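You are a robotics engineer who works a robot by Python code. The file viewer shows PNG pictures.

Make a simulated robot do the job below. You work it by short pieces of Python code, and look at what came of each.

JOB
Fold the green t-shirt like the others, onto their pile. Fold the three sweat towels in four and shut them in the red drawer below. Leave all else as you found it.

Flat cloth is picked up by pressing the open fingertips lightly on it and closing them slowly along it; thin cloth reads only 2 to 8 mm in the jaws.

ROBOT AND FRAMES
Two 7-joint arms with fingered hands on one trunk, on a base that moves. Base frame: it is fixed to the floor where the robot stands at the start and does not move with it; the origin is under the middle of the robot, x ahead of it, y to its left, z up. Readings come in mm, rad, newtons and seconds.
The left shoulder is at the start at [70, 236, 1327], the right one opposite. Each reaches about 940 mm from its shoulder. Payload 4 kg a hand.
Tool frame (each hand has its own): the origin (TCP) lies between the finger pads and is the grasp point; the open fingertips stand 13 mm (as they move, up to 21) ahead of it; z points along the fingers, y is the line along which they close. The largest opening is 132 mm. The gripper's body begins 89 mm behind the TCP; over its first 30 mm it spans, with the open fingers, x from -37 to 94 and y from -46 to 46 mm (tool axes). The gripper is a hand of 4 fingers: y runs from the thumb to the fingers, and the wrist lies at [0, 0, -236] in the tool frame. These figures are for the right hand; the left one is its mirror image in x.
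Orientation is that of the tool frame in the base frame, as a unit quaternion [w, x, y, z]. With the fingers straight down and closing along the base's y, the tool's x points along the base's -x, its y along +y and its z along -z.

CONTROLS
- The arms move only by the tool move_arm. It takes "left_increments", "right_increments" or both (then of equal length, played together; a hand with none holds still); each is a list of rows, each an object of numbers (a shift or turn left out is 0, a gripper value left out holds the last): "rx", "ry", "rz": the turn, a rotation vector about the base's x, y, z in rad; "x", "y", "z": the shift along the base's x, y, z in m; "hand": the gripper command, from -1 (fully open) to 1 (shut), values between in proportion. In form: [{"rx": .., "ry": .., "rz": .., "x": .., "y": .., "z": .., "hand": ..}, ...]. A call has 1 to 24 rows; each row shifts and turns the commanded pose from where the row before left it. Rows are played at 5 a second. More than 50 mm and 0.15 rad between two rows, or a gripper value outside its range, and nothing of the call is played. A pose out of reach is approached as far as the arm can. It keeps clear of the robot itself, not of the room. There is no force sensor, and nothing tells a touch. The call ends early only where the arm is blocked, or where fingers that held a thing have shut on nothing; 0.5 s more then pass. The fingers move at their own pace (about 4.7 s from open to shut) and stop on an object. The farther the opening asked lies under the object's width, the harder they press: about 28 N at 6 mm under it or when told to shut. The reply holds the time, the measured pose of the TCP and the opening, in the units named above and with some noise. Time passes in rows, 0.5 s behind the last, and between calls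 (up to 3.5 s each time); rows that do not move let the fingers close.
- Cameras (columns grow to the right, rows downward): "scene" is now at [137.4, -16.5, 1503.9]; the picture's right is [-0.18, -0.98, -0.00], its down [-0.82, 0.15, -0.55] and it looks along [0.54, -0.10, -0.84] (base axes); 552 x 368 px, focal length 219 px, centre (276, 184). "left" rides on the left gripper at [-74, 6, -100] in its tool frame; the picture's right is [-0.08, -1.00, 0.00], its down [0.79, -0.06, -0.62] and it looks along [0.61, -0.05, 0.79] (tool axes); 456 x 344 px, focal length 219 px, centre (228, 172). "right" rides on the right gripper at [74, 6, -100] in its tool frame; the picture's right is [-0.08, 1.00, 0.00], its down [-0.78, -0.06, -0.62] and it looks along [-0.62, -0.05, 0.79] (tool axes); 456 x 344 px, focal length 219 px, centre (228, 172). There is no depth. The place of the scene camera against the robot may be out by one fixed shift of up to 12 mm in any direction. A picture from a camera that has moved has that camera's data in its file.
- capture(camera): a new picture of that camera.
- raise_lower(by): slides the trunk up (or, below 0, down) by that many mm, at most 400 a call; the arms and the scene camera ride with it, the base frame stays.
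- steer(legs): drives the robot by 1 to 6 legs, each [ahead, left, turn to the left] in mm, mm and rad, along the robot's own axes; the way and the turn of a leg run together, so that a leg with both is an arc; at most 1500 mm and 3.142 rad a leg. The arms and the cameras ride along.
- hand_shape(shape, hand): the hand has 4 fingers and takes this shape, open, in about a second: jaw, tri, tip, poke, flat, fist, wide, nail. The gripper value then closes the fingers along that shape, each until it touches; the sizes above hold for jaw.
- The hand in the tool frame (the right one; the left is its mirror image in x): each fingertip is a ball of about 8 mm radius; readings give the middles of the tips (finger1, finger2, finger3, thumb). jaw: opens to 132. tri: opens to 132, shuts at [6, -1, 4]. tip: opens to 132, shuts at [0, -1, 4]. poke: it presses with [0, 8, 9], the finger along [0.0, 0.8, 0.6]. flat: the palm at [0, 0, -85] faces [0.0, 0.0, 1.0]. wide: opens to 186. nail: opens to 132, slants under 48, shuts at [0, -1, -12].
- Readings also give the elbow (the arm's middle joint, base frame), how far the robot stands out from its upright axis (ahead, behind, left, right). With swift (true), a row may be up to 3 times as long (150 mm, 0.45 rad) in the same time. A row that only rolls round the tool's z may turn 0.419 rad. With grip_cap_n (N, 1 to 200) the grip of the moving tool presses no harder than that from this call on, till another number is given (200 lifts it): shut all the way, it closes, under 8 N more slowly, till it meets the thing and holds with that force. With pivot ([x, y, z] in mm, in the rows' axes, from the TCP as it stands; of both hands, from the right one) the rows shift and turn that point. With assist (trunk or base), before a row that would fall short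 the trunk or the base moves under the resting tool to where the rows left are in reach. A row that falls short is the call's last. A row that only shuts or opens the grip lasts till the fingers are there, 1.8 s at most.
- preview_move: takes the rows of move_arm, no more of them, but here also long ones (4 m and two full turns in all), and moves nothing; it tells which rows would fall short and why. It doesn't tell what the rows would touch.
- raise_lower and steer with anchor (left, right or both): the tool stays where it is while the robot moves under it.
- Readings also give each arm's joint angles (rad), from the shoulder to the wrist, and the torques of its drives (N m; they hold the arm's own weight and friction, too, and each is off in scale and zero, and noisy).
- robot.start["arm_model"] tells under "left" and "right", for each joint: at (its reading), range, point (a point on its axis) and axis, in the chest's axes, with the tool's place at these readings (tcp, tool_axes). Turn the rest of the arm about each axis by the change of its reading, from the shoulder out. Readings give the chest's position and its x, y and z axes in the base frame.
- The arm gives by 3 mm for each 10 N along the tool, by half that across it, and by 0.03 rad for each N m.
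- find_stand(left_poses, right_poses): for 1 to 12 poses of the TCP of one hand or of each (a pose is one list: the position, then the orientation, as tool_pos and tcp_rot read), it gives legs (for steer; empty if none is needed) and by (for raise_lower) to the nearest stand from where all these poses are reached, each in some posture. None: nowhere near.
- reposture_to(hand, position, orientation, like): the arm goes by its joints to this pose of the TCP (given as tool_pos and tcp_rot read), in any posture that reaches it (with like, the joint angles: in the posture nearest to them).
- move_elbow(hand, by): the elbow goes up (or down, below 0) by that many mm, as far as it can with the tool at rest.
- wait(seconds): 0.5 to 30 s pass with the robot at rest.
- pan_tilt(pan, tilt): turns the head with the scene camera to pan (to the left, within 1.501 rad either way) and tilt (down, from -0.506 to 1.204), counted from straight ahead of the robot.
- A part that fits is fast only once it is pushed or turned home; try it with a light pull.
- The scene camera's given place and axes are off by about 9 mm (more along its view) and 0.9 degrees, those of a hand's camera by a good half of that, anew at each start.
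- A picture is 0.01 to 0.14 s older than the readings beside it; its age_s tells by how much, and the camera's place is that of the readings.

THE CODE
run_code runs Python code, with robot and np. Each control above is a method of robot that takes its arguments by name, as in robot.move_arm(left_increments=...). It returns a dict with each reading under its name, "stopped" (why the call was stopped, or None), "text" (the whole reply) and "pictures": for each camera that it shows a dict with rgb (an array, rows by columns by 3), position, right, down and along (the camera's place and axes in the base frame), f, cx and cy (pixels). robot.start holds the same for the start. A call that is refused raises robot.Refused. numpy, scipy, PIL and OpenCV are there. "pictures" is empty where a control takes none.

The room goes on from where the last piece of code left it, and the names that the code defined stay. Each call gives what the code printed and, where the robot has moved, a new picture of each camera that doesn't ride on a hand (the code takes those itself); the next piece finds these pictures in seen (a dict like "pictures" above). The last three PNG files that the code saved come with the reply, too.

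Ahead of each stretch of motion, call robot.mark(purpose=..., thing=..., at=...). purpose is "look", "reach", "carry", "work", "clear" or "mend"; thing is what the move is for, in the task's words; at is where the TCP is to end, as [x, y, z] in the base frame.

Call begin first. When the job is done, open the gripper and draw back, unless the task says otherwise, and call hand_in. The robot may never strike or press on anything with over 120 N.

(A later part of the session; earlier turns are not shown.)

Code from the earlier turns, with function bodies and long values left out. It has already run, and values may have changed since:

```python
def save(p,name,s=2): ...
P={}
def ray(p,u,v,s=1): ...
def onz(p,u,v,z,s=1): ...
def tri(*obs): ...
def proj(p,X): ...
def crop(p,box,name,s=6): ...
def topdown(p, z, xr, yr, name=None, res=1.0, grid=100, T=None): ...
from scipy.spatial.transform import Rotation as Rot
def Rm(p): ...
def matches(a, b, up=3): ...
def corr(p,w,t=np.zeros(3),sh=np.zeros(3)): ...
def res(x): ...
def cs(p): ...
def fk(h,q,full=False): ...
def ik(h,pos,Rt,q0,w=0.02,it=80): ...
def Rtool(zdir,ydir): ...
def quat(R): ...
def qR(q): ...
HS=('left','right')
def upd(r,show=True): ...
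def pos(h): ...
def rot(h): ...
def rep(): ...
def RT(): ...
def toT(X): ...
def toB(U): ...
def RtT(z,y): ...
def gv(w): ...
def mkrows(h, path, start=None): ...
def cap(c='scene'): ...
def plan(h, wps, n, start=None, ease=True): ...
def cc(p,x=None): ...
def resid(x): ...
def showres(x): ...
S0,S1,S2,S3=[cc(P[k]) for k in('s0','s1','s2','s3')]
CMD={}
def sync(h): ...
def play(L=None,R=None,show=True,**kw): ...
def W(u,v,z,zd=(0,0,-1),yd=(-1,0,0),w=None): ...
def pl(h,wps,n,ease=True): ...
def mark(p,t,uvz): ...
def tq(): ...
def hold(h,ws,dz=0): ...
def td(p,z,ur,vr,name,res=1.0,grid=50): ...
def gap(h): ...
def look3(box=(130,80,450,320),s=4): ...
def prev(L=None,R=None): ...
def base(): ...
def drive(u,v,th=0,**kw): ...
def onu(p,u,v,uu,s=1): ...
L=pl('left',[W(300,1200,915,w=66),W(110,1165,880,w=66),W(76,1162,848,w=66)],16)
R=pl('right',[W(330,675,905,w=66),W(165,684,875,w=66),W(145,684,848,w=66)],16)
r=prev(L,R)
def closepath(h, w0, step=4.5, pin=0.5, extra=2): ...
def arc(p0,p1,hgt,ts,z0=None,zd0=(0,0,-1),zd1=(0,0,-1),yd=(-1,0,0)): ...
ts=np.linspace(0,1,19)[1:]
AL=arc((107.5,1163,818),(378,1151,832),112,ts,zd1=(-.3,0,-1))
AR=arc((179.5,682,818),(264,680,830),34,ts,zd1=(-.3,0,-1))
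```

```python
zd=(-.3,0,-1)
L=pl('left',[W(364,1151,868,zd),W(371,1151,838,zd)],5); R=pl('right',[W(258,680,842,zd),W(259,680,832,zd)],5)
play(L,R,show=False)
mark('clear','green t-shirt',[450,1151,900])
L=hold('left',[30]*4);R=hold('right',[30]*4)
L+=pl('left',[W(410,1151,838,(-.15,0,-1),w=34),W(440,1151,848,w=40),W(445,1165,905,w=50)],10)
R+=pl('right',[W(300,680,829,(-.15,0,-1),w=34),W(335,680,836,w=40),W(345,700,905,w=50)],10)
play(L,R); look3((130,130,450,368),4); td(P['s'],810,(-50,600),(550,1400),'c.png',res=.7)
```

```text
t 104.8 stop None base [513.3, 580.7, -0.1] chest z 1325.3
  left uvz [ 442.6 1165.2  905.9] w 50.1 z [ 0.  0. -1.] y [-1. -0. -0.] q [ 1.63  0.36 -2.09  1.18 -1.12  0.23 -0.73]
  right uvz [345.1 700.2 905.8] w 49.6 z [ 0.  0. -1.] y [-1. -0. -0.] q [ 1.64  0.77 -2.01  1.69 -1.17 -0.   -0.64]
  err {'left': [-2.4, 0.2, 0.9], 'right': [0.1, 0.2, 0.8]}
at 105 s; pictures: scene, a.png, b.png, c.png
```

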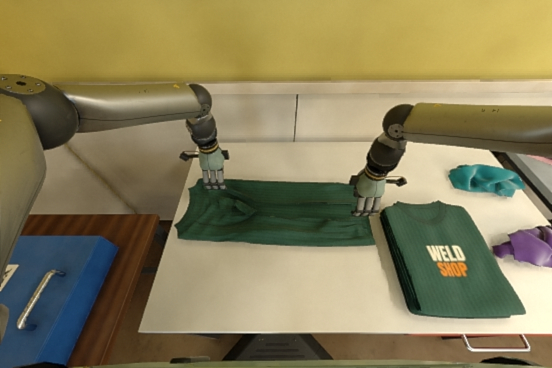

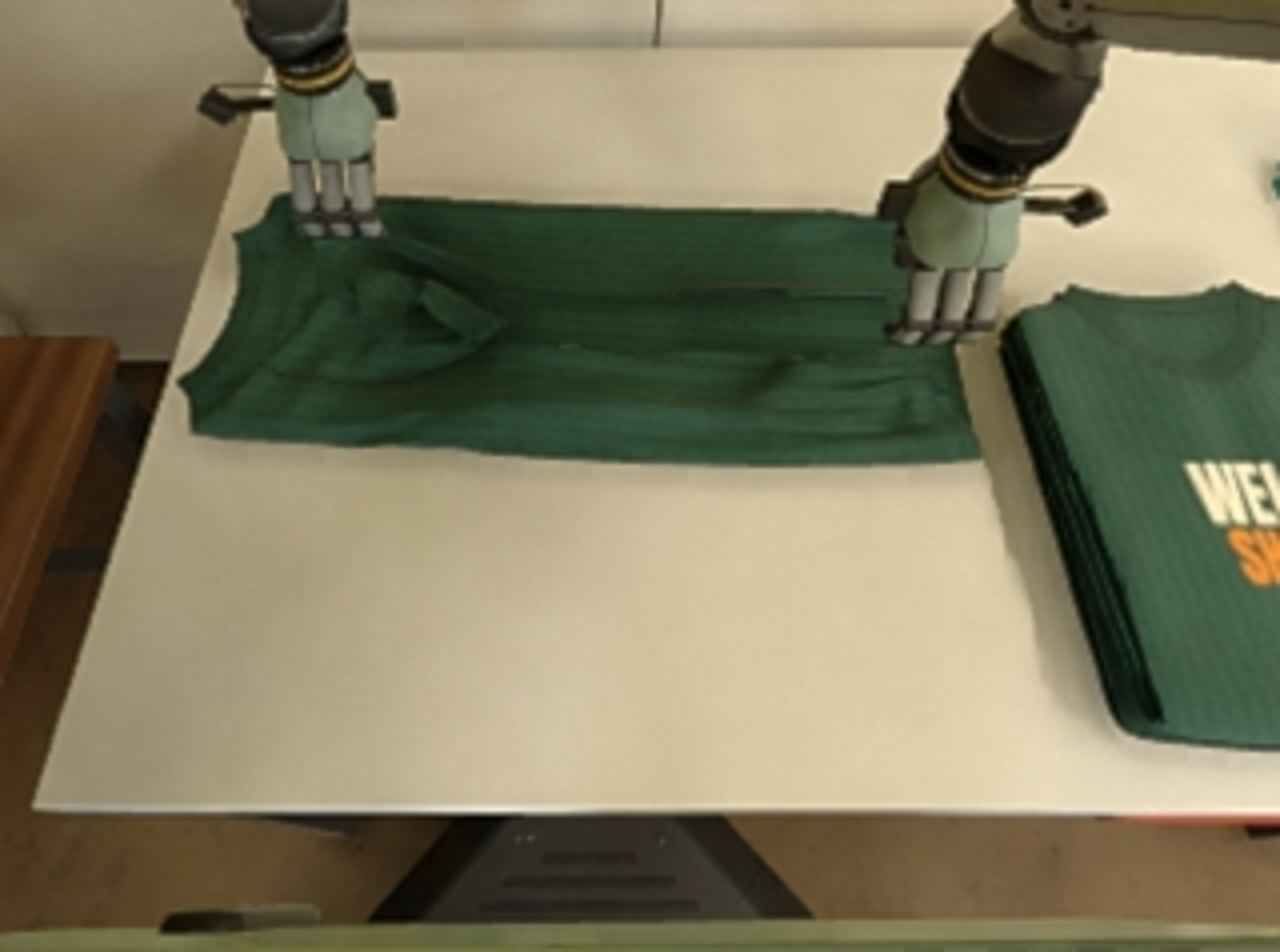

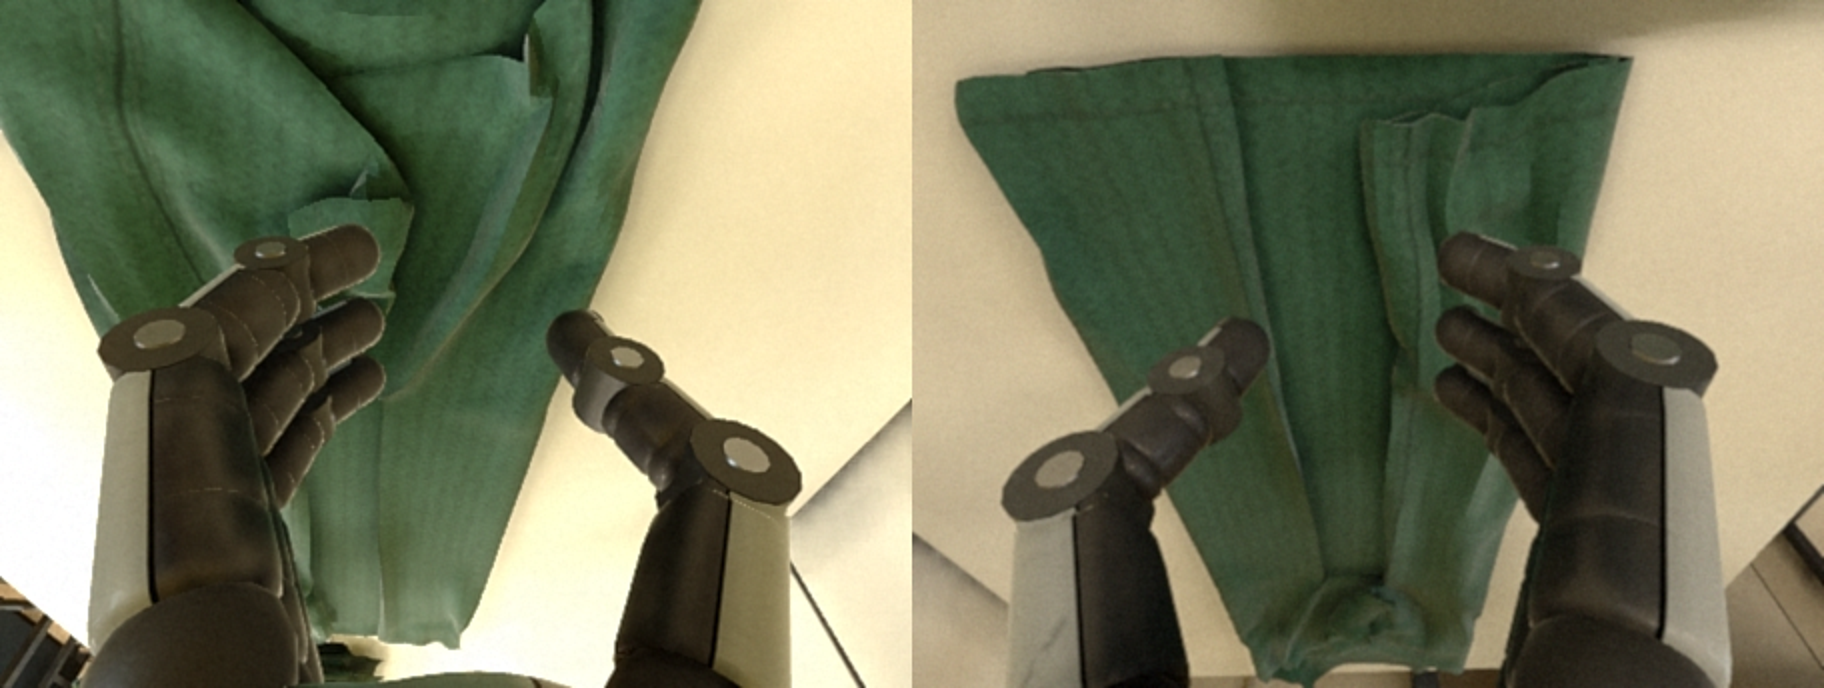

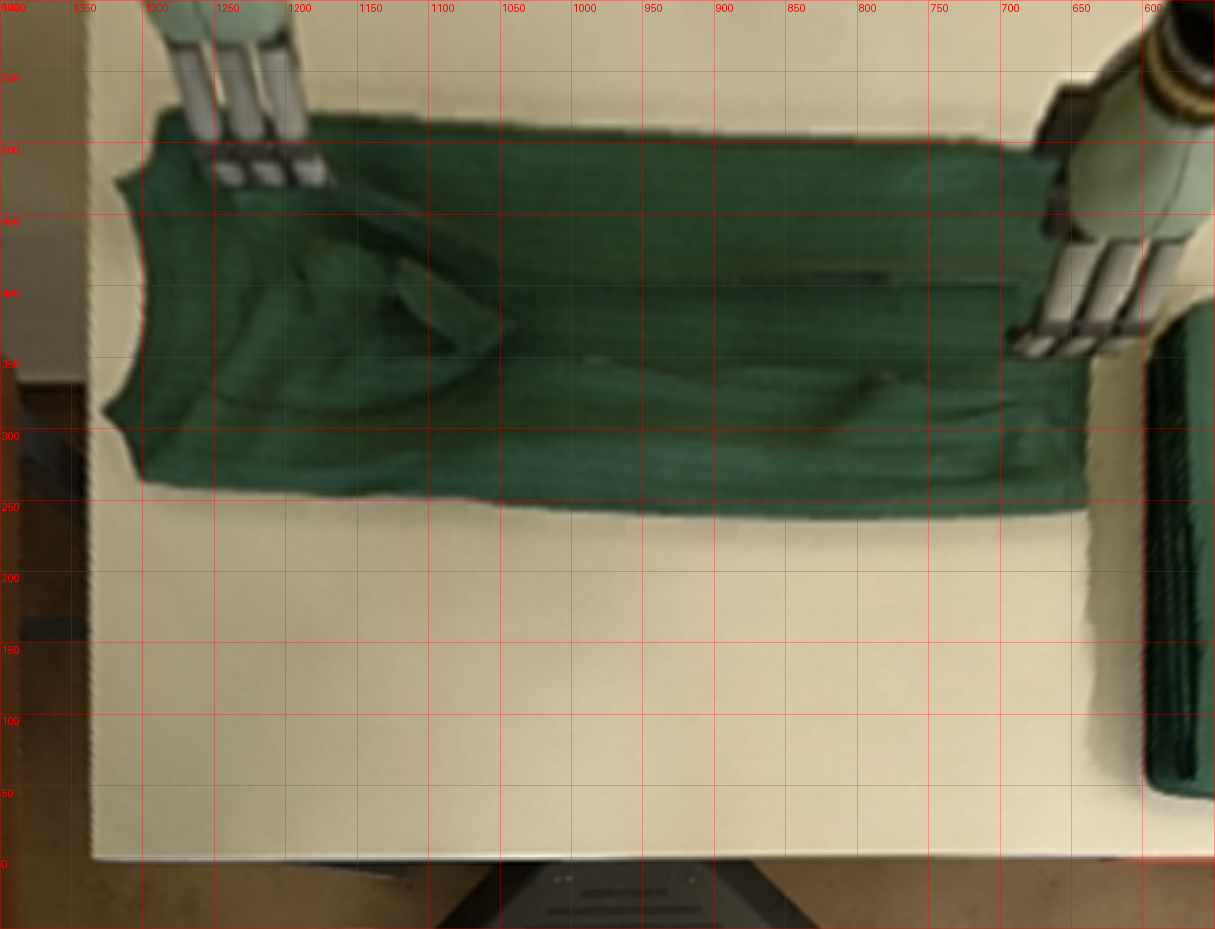

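```python
print('leg foot',toT(onz(S3,663,957,0,3)).round(0),toT(onz(S3,666,938,0,3)).round(0),'right leg',toT(onz(S3,1303,958,0,3)).round(0))
# finger outline in left tool frame from picture l4 (opening 47) and l3 (132)
def toolpt(u,v,x):
    o=np.array([-74,6,-100.]); d=np.array([.61,-.05,.79])+np.array([-.08,-1,0])*((u+.5)/2-228)/219.4+np.array([.79,-.06,-.62])*((v+.5)/2-172)/219.4
    return (o+d*(x-o[0])/d[0]).round(0)
print('w47 thumb',toolpt(622,355,-11),toolpt(742,452,-11),'finger',toolpt(276,248,-34),toolpt(168,332,-34))
print('w65 thumb',toolpt(652,360,-11),toolpt(764,462,-11),'finger',toolpt(240,250,-34),toolpt(135,340,-34))
print('w132 thumb',toolpt(742,365,-11),toolpt(754,458,-11),'finger',toolpt(152,251,-34),toolpt(116,342,-34))
def emul(b2,Wp):
    b1=base(); R=Rot.from_euler('z',b1[2]-b2[2]).as_matrix()
    u=toT(Wp[0]); u2=R@(u-[b2[0],b2[1],0])+[b1[0],b1[1],0]
    return (toB(u2),R@Wp[1],Wp[2])
Y=(0,1,0)
def test(b2,Lw,Rw,n=12):
    L=plan('left',[emul(b2,w) for w in Lw],n,CMD['left']);R=plan('right',[emul(b2,w) for w in Rw],n,CMD['right'])
    r=robot.preview_move(left_increments=mkrows('left',L,CMD['left']),right_increments=mkrows('right',R,CMD['right']))
    print(b2,[l for l in r['text'].split('\n') if 'fingertips' not in l])
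for b2 in [(-110,600,.2),(-130,650,0),(-150,700,-.2)]:
    test(b2,[W(463,680,900,yd=Y),W(463,680,818,yd=Y)],[W(278,685,900,yd=Y),W(278,685,818,yd=Y)],20)
for b2 in [(-110,970,.2),(-130,990,0),(-130,990,.1),(-150,1000,.15),(-110,970,0)]:
    test(b2,[W(487,1200,950,yd=Y),W(487,1265,818,yd=Y)],[W(297,1200,950,yd=Y),W(297,1275,818,yd=Y)],22)
```

```text
leg foot [  14. 1298.    0.] [  46. 1297.    0.] right leg [19. 44.  0.]
w47 thumb [-11. -39. -19.] [-11. -54. -47.] finger [-34.  38. -21.] [-34.  44. -50.]
w65 thumb [-11. -46. -20.] [-11. -57. -49.] finger [-34.  44. -23.] [-34.  47. -52.]
w132 thumb [-11. -69. -20.] [-11. -56. -48.] finger [-34.  58. -26.] [-34.  49. -53.]
(-110, 600, 0.2) ['every row is in reach']
(-130, 650, 0) ['every row is in reach']
(-150, 700, -0.2) ['every row is in reach']
(-110, 970, 0.2) ['left hand would fall short: row 20, 21, 22 (row 20: the arm would meet the other arm; short by 22.0 mm and 0.0 rad; another posture of the arm reaches the last pose; with assist the robot looks for a place from which the rows are in reach)', 'right hand would fall short: row 20, 21, 22 (row 20: joint 2, 5 at its end (1 is at the shoulder); short by 14.0 mm and 0.0 rad; no clear posture reaches the last pose from here; it does with the base 71.0 mm ahead and 71.0 to the left; it does with the tool turned by [0.227, 0.122, 0.0] rad about the base axes; with assist the robot looks for a place from which the rows are in reach)']
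(-130, 990, 0) ['right hand would fall short: row 16, 17, 18, 19, 20, 21, 22 (row 16: joint 2, 5 at its end (1 is at the shoulder); short by 6.0 mm and 0.017 rad; no clear posture reaches the last pose from here; it does with the base 0.0 mm ahead and 100.0 to the left and the trunk moved by -150.0; it does with the tool turned by [0.524, -0.052, 0.0] rad about the base axes; with assist the robot looks for a place from which the rows are in reach)']
(-130, 990, 0.1) ['left hand would fall short: row 19, 20, 21, 22 (row 19: the arm would meet the other arm; short by 32.0 mm and 0.0 rad; another posture of the arm reaches the last pose; with assist the robot looks for a place from which the rows are in reach)', 'right hand would fall short: row 19, 20, 21, 22 (row 19: joint 2 at its end (1 is at the shoulder); short by 32.0 mm and 0.0 rad; no clear posture reaches the last pose from here; it does with the base 71.0 mm ahead and 71.0 to the left; it does with the tool turned by [0.262, -0.052, 0.0] rad about the base axes; with assist the robot looks for a place from which the rows are in reach)']
(-150, 1000, 0.15) ['left hand would fall short: row 20, 21 (row 20: the arm would meet the other arm; short by 11.0 mm and 0.0 rad; another posture of the arm reaches the last pose; with assist the robot looks for a place from which the rows are in reach)', 'right hand would fall short: row 16, 20, 22 (row 16: the arm would meet the other arm; short by 19.0 mm and 0.105 rad; no clear posture reaches the last pose from here; it does with the base 71.0 mm ahead and 71.0 to the left; it does with the tool turned by [0.262, -0.07, 0.0] rad about the base axes; with assist the robot looks for a place from which the rows are in reach)']
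(-110, 970, 0) ['right hand would fall short: row 16, 17, 18, 19, 20, 21, 22 (row 16: joint 2, 5 at its end (1 is at the shoulder); short by 22.0 mm and 0.105 rad; no clear posture reaches the last pose from here; it does with the base 0.0 mm ahead and 100.0 to the left and the trunk moved by -150.0; it does with the tool turned by [0.524, -0.052, 0.0] rad about the base axes; with assist the robot looks for a place from which the rows are in reach)']
at 105 s; pictures: scene
```

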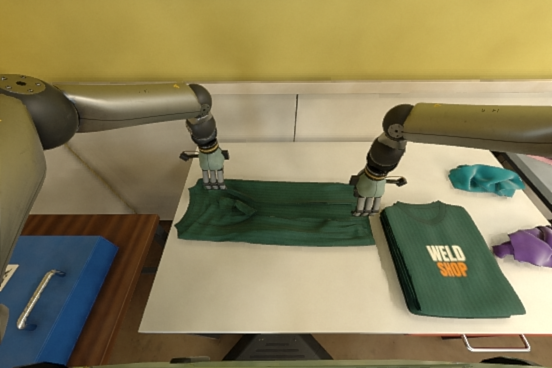

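```python
def test(b2,Lw,Rw,n=12,dz=0):
    e=lambda w:(lambda q:(q[0]+[0,0,-dz],q[1],q[2]))(emul(b2,w))
    L=plan('left',[e(w) for w in Lw],n,CMD['left']);R=plan('right',[e(w) for w in Rw],n,CMD['right'])
    r=robot.preview_move(left_increments=mkrows('left',L,CMD['left']),right_increments=mkrows('right',R,CMD['right']))
    print(b2,dz,[l[:150] for l in r['text'].split('\n') if 'fingertips' not in l])
zl=(0,.15,-1); zr=(.12,.17,-1)
for dz in (0,-60):
  for b2 in [(-130,1000,0),(-130,1000,.1),(-130,1000,.2),(-160,1020,.1),(-110,985,.1)]:
    test(b2,[W(490,1150,950,zl,Y),W(500,1258,822,zl,Y)],[W(290,1150,950,zr,Y),W(288,1268,822,zr,Y)],22,dz)
```

```text
(-130, 1000, 0) 0 ["right hand would fall short: row 21, 22 (row 21: the arm would meet the robot's body; short by 16.0 mm and 0.0 rad; no clear posture reaches the last "]
(-130, 1000, 0.1) 0 ['every row is in reach']
(-130, 1000, 0.2) 0 ['every row is in reach']
(-160, 1020, 0.1) 0 ['left hand would fall short: row 17 (row 17: the arm would meet the other arm; short by 4.0 mm and 0.0 rad; another posture of the arm reaches the last']
(-110, 985, 0.1) 0 ['every row is in reach']
(-130, 1000, 0) -60 ["right hand would fall short: row 22 (row 22: the arm would meet the robot's body; short by 18.0 mm and 0.0 rad; no clear posture reaches the last pose"]
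(-130, 1000, 0.1) -60 ['every row is in reach']
(-130, 1000, 0.2) -60 ['every row is in reach']
(-160, 1020, 0.1) -60 ['left hand would fall short: row 17 (row 17: the arm would meet the other arm; short by 8.0 mm and 0.0 rad; another posture of the arm reaches the last']
(-110, 985, 0.1) -60 ['every row is in reach']
at 105 s; pictures: scene
```

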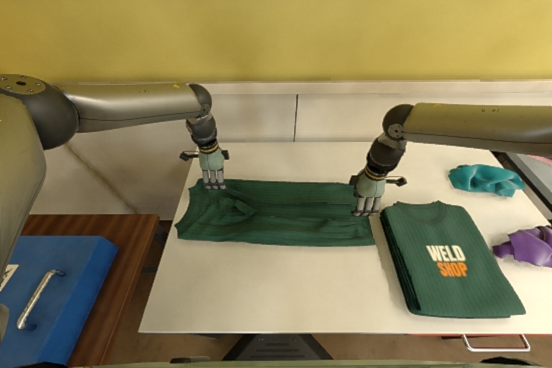

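```python
mark('reach','hem of the green t-shirt',[465,659,850])
drive(-125,640,.15)
zt=(0,-.04,-1)
L=pl('left',[W(468,720,895,zt,Y,62),W(465,659,850,zt,Y,62)],16)
R=pl('right',[W(330,640,915,zt,Y,62),W(280,672,890,zt,Y,62),W(277,670,850,zt,Y,62)],16)
r=prev(L,R)
if 'every row is in reach' in r:
    play(L,R); look3((0,60,552,368),3)
```

```text
t 107.4 stop None base [564.3, 250.0, 0.037] chest z 1325.3
  left uvz [498.4 928.8 905.5] w 50.1 z [ 0.  0. -1.] y [-0.99 -0.14 -0.  ] q [ 1.63  0.36 -2.09  1.18 -1.12  0.23 -0.73]
  right uvz [462.7 456.  904.6] w 49.6 z [-0.  0. -1.] y [-0.99 -0.13 -0.  ] q [ 1.64  0.76 -2.01  1.69 -1.17 -0.   -0.64]
  base uv [-102.402  641.605    0.148]
every row is in reach
left fingertips at the last pose, as now bent (base frame): [[1157.0, 235.0, 844.0], [1134.0, 237.0, 844.0], [1111.0, 240.0, 844.0], [1126.0, 171.0, 849.0]]
right fingertips at the last pose, as now bent (base frame): [[925.0, 272.0, 844.0], [948.0, 269.0, 844.0], [970.0, 267.0, 844.0], [940.0, 203.0, 849.0]]
Traceback (most recent call last):
  File "code39", line 9, in <module>
    play(L,R); look3((0,60,552,368),3)
    ~~~~^^^^^
  File "code13", line 11, in play
    r=robot.move_arm(**{h+'_increments':rows[h][i:i+24] for h in rows},**kw); upd(r,False)
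Refused: row 7 steps farther than a row can; nothing moved
at 107 s; pictures: scene
```

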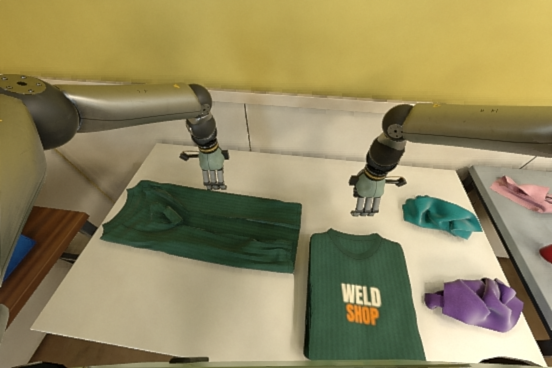

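```python
def okrows(h,pa):
    rs=mkrows(h,pa,CMD[h]); return all(np.linalg.norm([r['x'],r['y'],r['z']])<0.049 and np.linalg.norm([r['rx'],r['ry'],r['rz']])<0.147 for r in rs)
def both(Lw=None,Rw=None,n=4,ease=True):
    while True:
        L=pl('left',Lw,n,ease) if Lw else None; R=pl('right',Rw,n,ease) if Rw else None
        if (not L or okrows('left',L)) and (not R or okrows('right',R)): return L,R
        n+=1
def chk(L=None,R=None):
    def thin(pa):
        if not pa or len(pa)<=24: return pa
        idx=np.unique(np.linspace(0,len(pa)-1,24).round().astype(int)); return [pa[i] for i in idx]
    rows={h+'_increments':mkrows(h,thin(pa),CMD[h]) for h,pa in(('left',L),('right',R)) if pa}
    r=robot.preview_move(**rows); ok='every row is in reach' in r
    if not ok: print([l[:420] for l in r['text'].split('\n') if 'fingertips' not in l])
    return ok
def go(Lw=None,Rw=None,n=4,force=False,show=True,**kw):
    L,R=both(Lw,Rw,n)
    if chk(L,R) or force: play(L,R,show=show,**kw); return True
    return False
P['s5']=cap(); td(P['s5'],810,(-50,700),(-50,1400),'c.png',res=1)
go([W(468,720,895,zt,Y,62),W(465,659,850,zt,Y,62)],[W(330,640,915,zt,Y,62),W(280,672,890,zt,Y,62),W(277,670,850,zt,Y,62)],16)
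look3((0,60,552,368),3)
```

```text
t 111.5 stop None base [564.4, 249.9, 0.037] chest z 1325.3
  left uvz [464.3 659.2 850.4] w 61.0 z [-0.   -0.04 -1.  ] y [ 0.    1.   -0.04] q [ 1.56 -0.18 -2.22  1.05 -0.95  0.3  -1.96]
  right uvz [275.8 670.5 850.3] w 61.3 z [-0.01 -0.04 -1.  ] y [ 0.    1.   -0.04] q [ 1.49  0.18 -2.02  1.89 -1.2  -0.21  1.85]
  err {'left': [-0.7, 0.2, 0.4], 'right': [-1.2, 0.5, 0.3]}
at 111 s; pictures: scene, c.png, a.png, b.png
```

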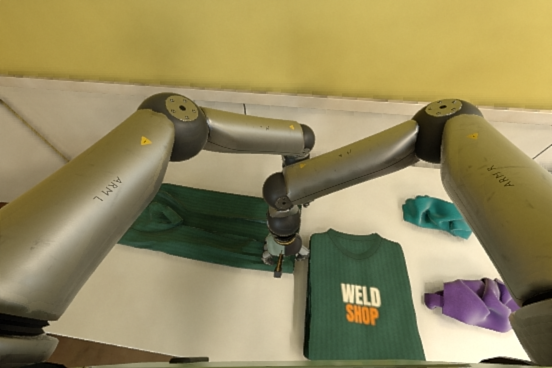

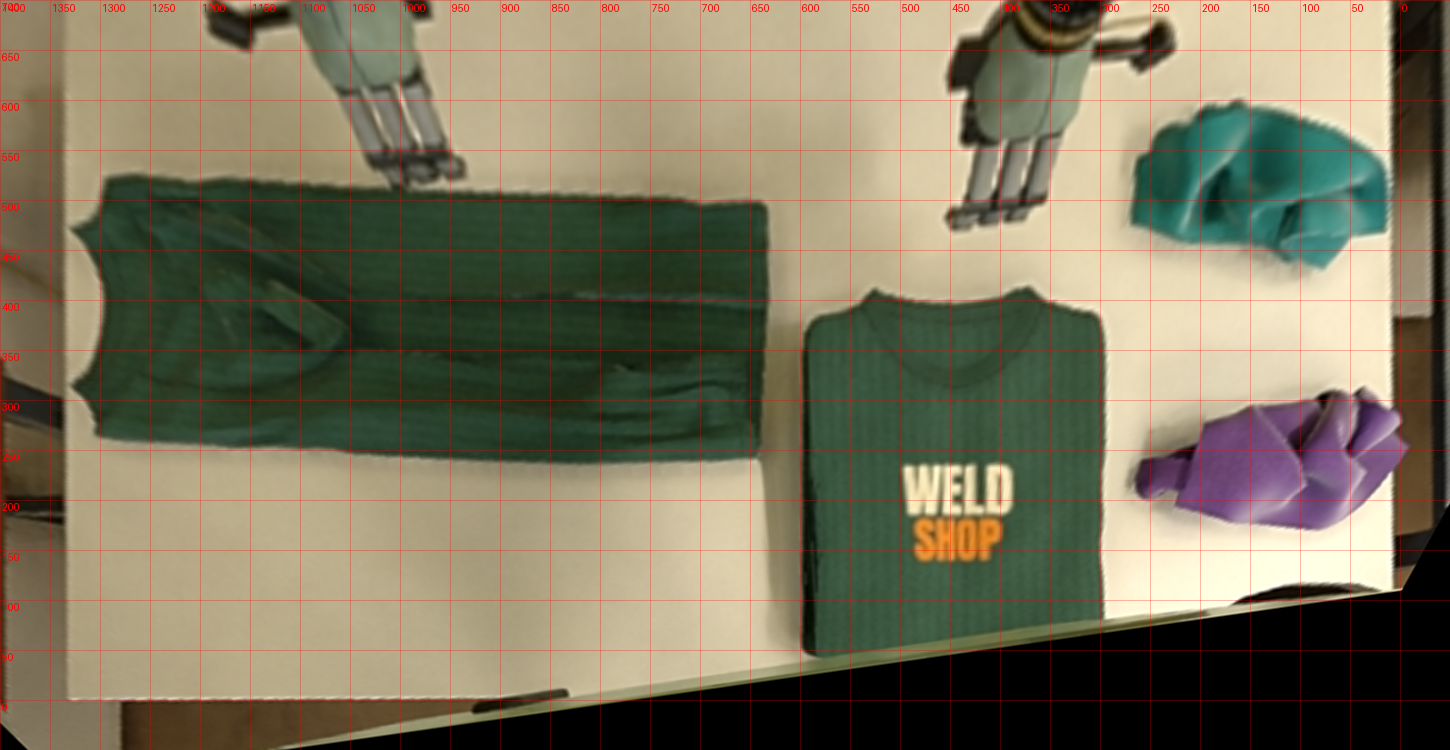

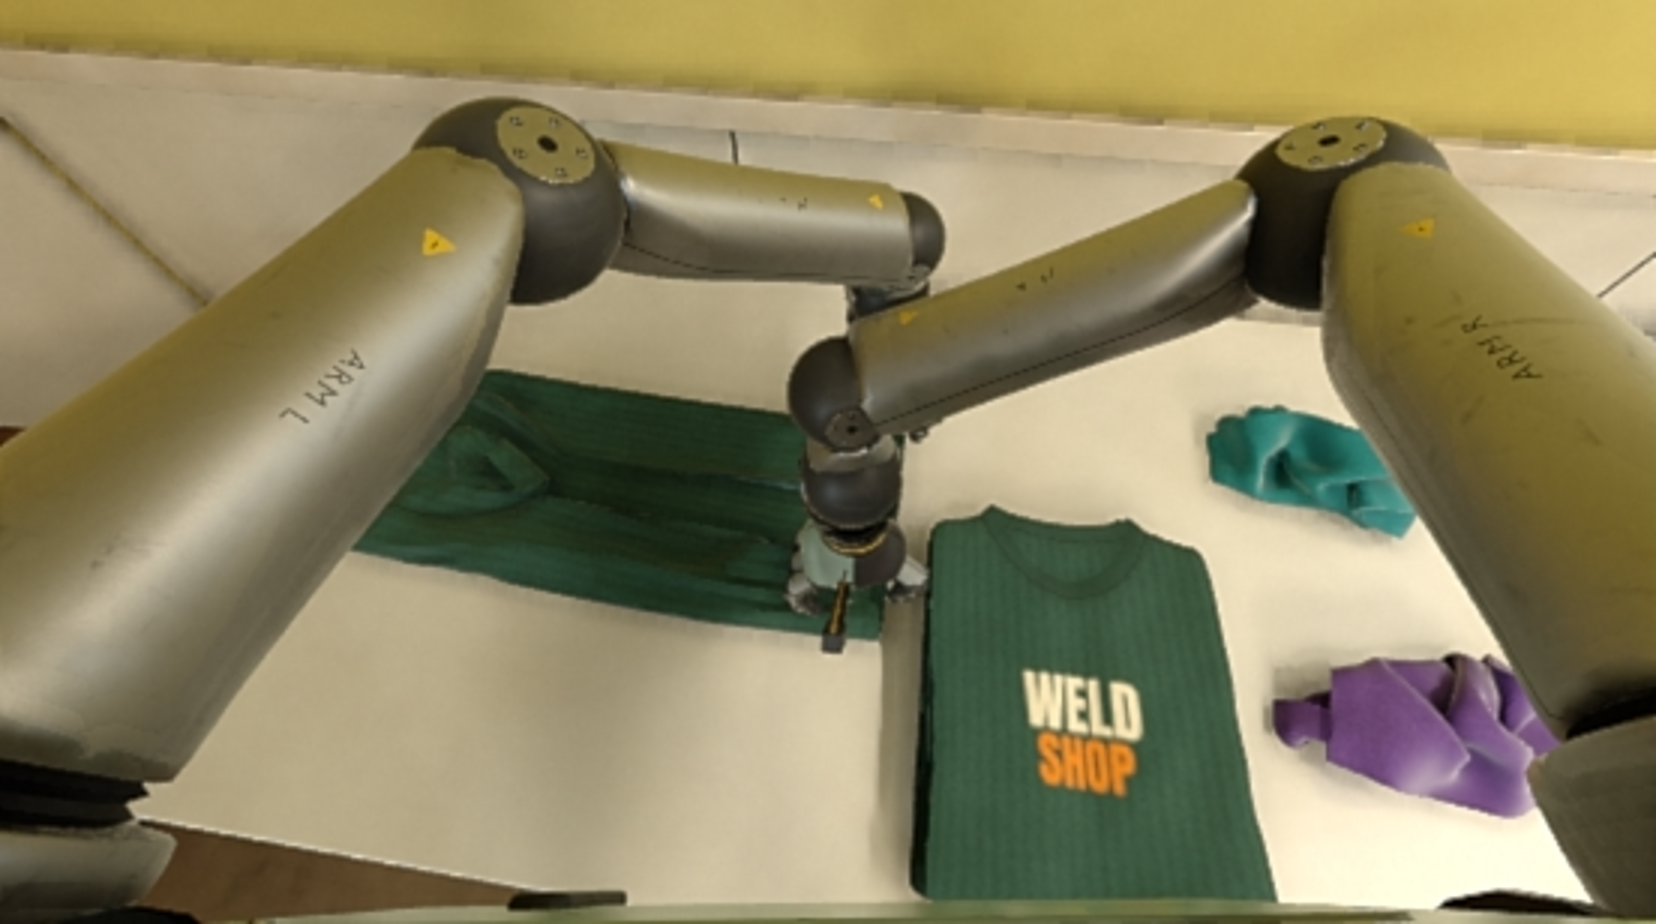

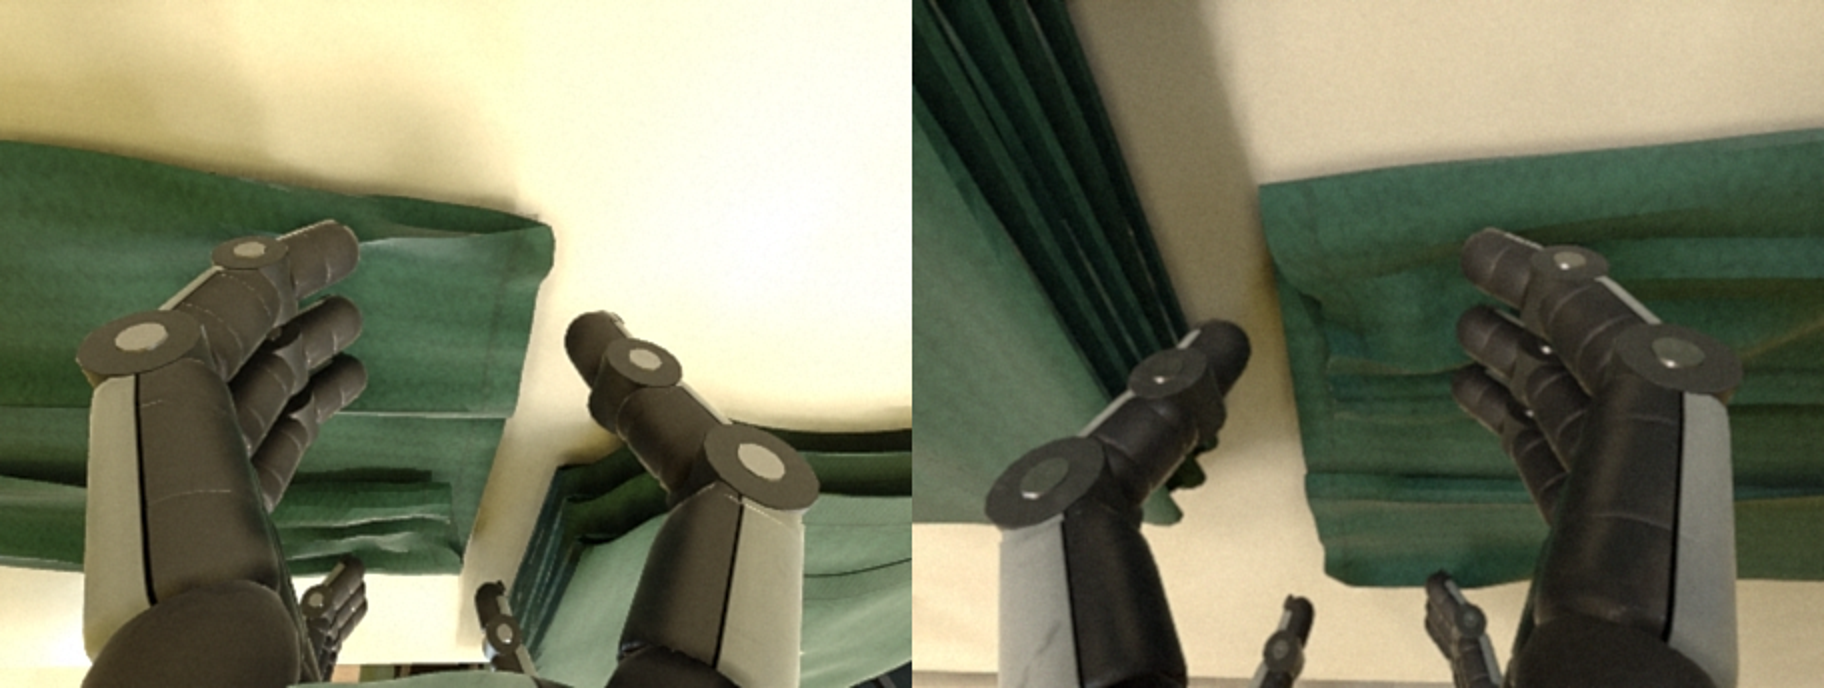

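```python
mark('work','hem of the green t-shirt',[465,688,816])
go([W(464,661,815.5,zt,Y,62)],[W(277,672,815.5,zt,Y,62)],5)
play(closepath('left',62,pin=-.5),closepath('right',62,pin=-.5)); print(gap('left'),gap('right')); tq()
look3((0,60,552,368),2)
```

```text
t 113.0 stop None base [564.3, 249.9, 0.037] chest z 1326.1
  left uvz [463.9 661.4 820.7] w 60.8 z [-0.   -0.03 -1.  ] y [ 0.    1.   -0.03] q [ 1.45 -0.2  -2.18  0.93 -0.99  0.26 -2.05]
  right uvz [276.2 673.6 821.5] w 60.2 z [-0.   -0.03 -1.  ] y [ 0.    1.   -0.03] q [ 1.43  0.17 -2.05  1.83 -1.14 -0.26  1.78]
  err {'left': [-0.1, 0.4, 5.2], 'right': [-0.8, 1.6, 6.0]}
t 116.5 stop None base [564.3, 249.9, 0.037] chest z 1325.8
  left uvz [463.3 688.  818.9] w 10.1 z [-0.   -0.04 -1.  ] y [ 0.    1.   -0.04] q [ 1.47 -0.12 -2.17  1.01 -0.96  0.23 -2.06]
  right uvz [276.2 700.5 818.9] w 12.0 z [ 0.   -0.04 -1.  ] y [ 0.    1.   -0.04] q [ 1.41  0.09 -2.03  1.74 -1.17 -0.23  1.8 ]
  err {'left': [-0.7, -1.5, 4.5], 'right': [-0.8, 0.0, 4.5]}
20.5 20.1
  tq left [17.23, 1.82, 2.8, -1.74, -0.5, -0.35, 0.09] [[-22.9, 5.4, 1.2], [0.1, 13.2, 4.0], [23.8, 9.2, 2.9], [-0.1, -6.8, -0.5]]
  tq right [14.61, -1.76, 5.47, 0.38, 0.4, -0.07, 0.02] [[23.5, 8.9, 2.9], [-0.5, 11.8, 4.7], [-23.3, 9.2, 2.6], [-0.8, -7.9, 0.5]]
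at 117 s; pictures: scene, a.png, b.png
```

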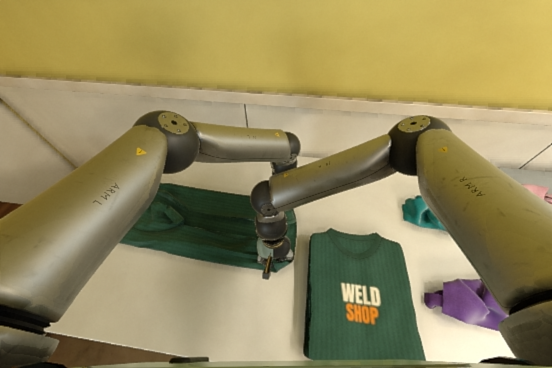

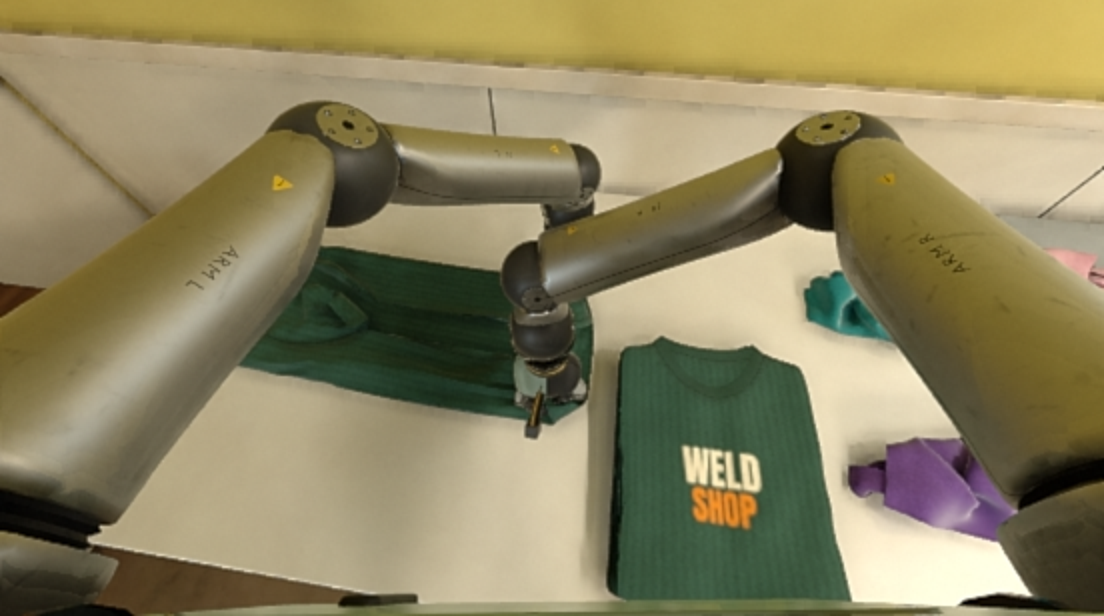

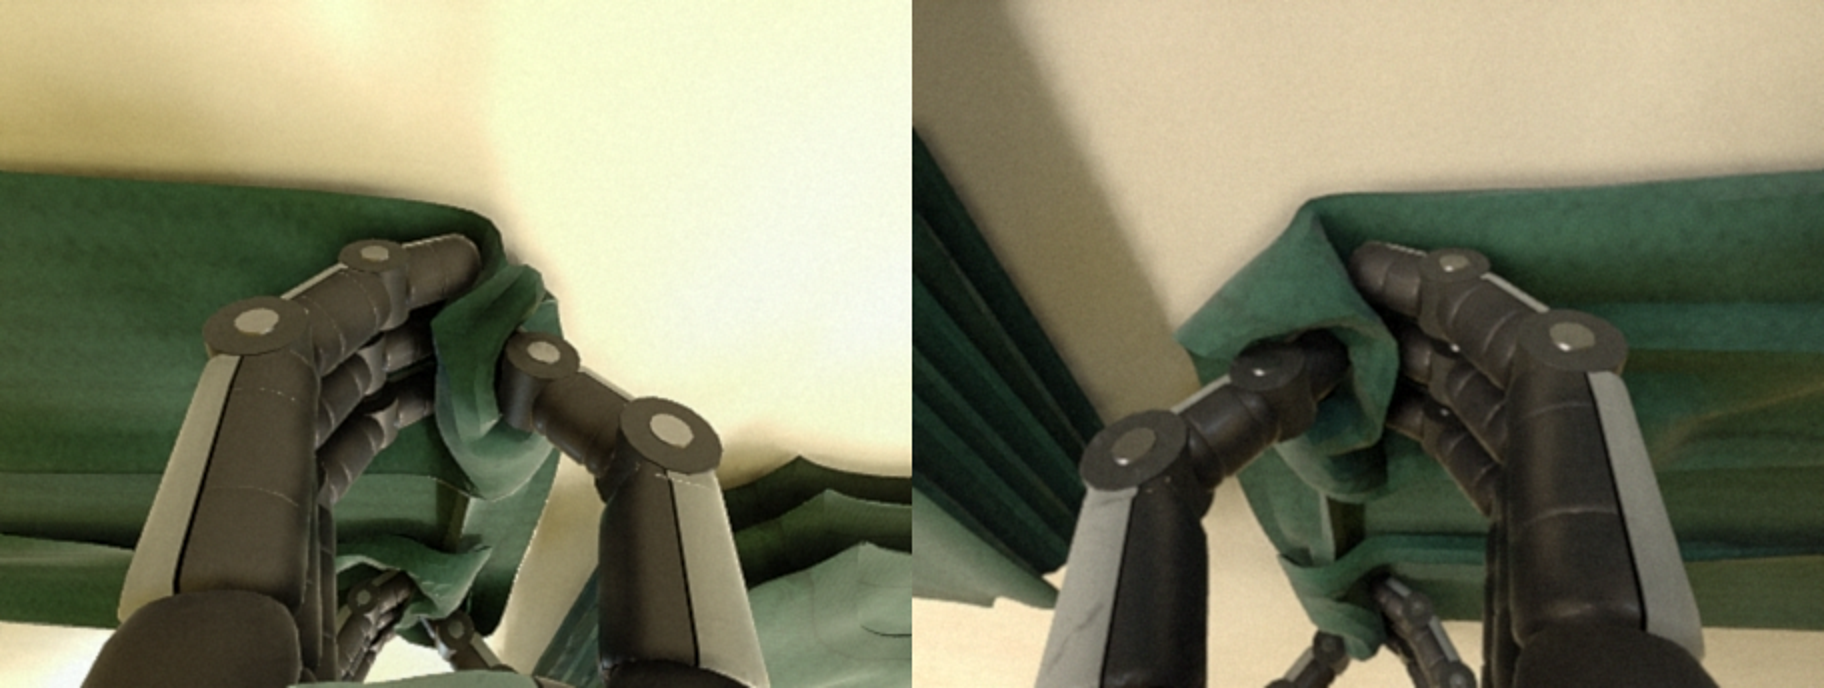

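```python
def leg(b,u,v,th):
    d=np.array([u-b[0],v-b[1]]); t=th-b[2]; a=b[2]+t/2; c,s=np.cos(a),np.sin(a); k=1/np.sinc(t/2/np.pi)
    return [float(k*(c*d[0]+s*d[1])),float(k*(-s*d[0]+c*d[1])),float(t)]
def drive(u,v,th=0,via=(),**kw):
    b=base(); legs=[]
    for w in list(via)+[(u,v,th)]: legs.append(leg(b,*w)); b=np.array(w,float)
    r=robot.steer(legs=legs,**kw); upd(r); [sync(h) for h in HS]; print('  base uv',base().round(3))
mark('work','hem of the green t-shirt',[490,1220,840])
ok=go([W(470,705,900,zt,Y),W(492,790,1000,(0,.1,-1),Y)],[W(282,716,900,zt,Y),W(303,800,1000,(.05,.1,-1),Y)],10)
print(gap('left'),gap('right')); look3((0,60,552,368),2)
```

```text
t 119.6 stop None base [564.3, 250.0, 0.037] chest z 1325.3
  left uvz [ 491.3  790.5 1000. ] w 8.7 z [-0.    0.09 -1.  ] y [0.   1.   0.09] q [ 1.84  0.05 -2.12  1.24 -1.23  0.37 -2.12]
  right uvz [301.6 800.1 999.8] w 7.0 z [ 0.04  0.1  -0.99] y [-0.   1.   0.1] q [ 1.8   0.   -1.84  1.81 -1.18  0.07  1.96]
  err {'left': [-0.7, 0.5, 0.0], 'right': [-1.4, 0.1, -0.2]}
19.2 21.1
at 120 s; pictures: scene, a.png, b.png
```

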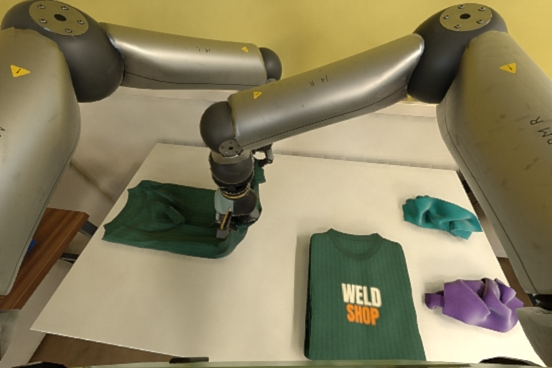

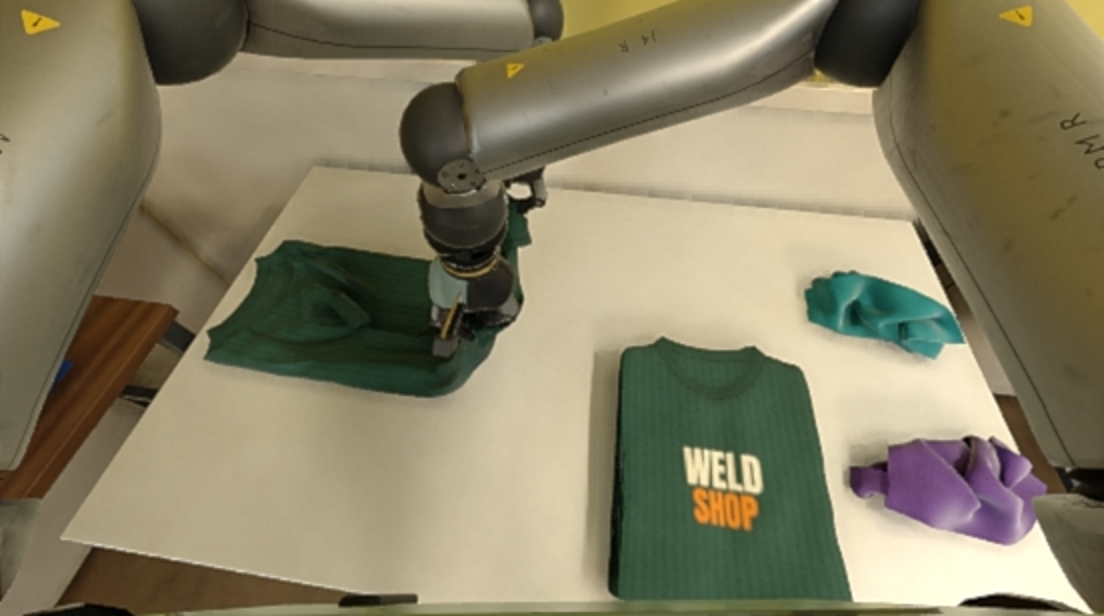

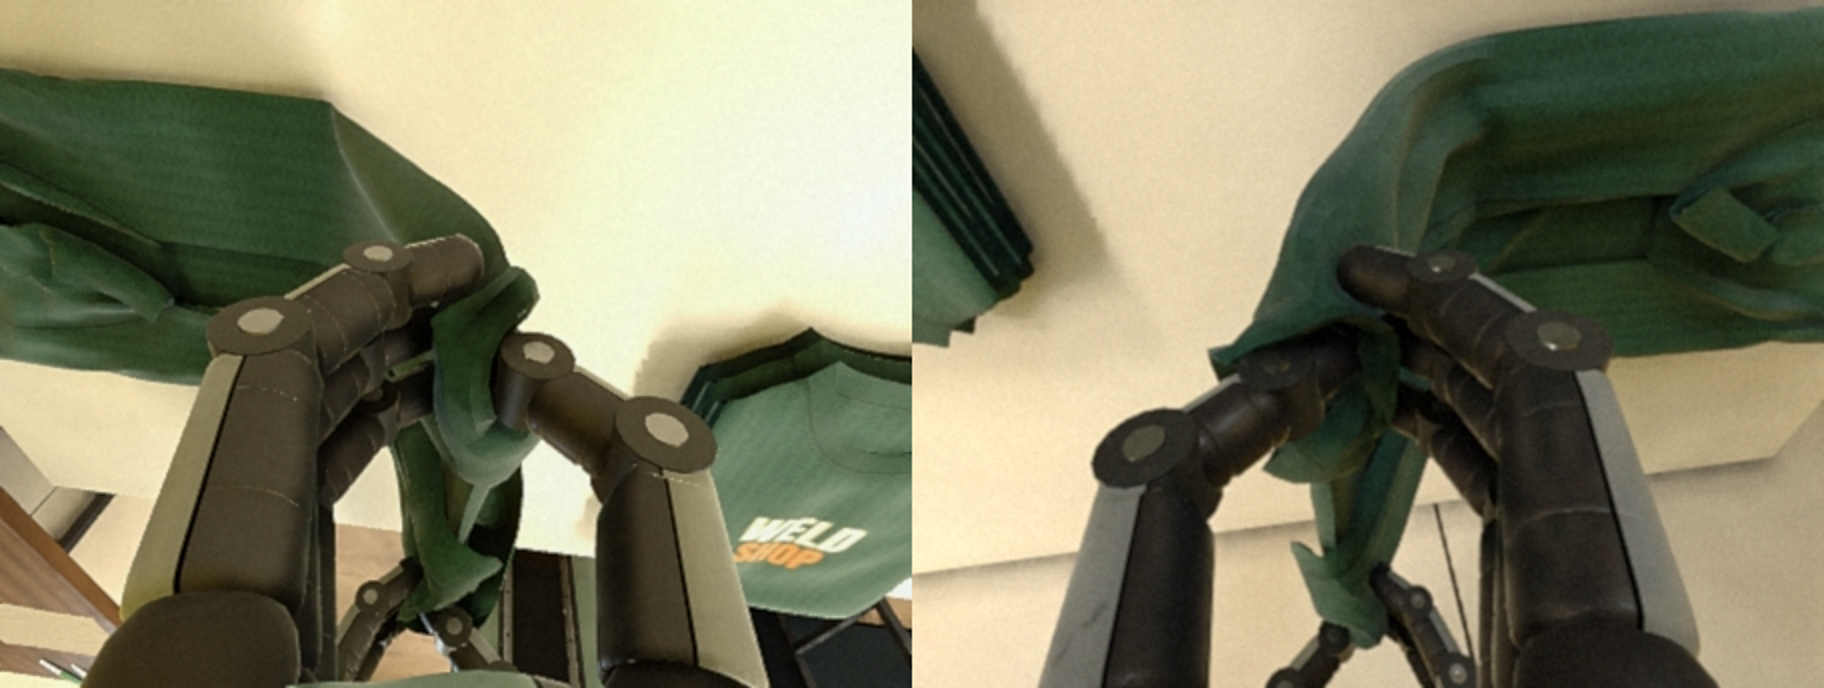

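```python
b=base(); drive(-120,982,b[2]); look3((0,60,552,368),2)
```

```text
t 122.7 stop None base [585.9, 592.9, 0.042] chest z 1325.2
  left uvz [ 472.8 1133.1  999.9] w 4.5 z [-0.    0.09 -1.  ] y [0.   1.   0.09] q [ 1.84  0.05 -2.12  1.24 -1.23  0.37 -2.12]
  right uvz [ 283.  1142.7  999.4] w 7.0 z [ 0.04  0.1  -0.99] y [-0.   1.   0.1] q [ 1.8   0.   -1.84  1.81 -1.18  0.07  1.96]
  base uv [-118.919  984.788    0.153]
at 123 s; pictures: scene, a.png, b.png
```

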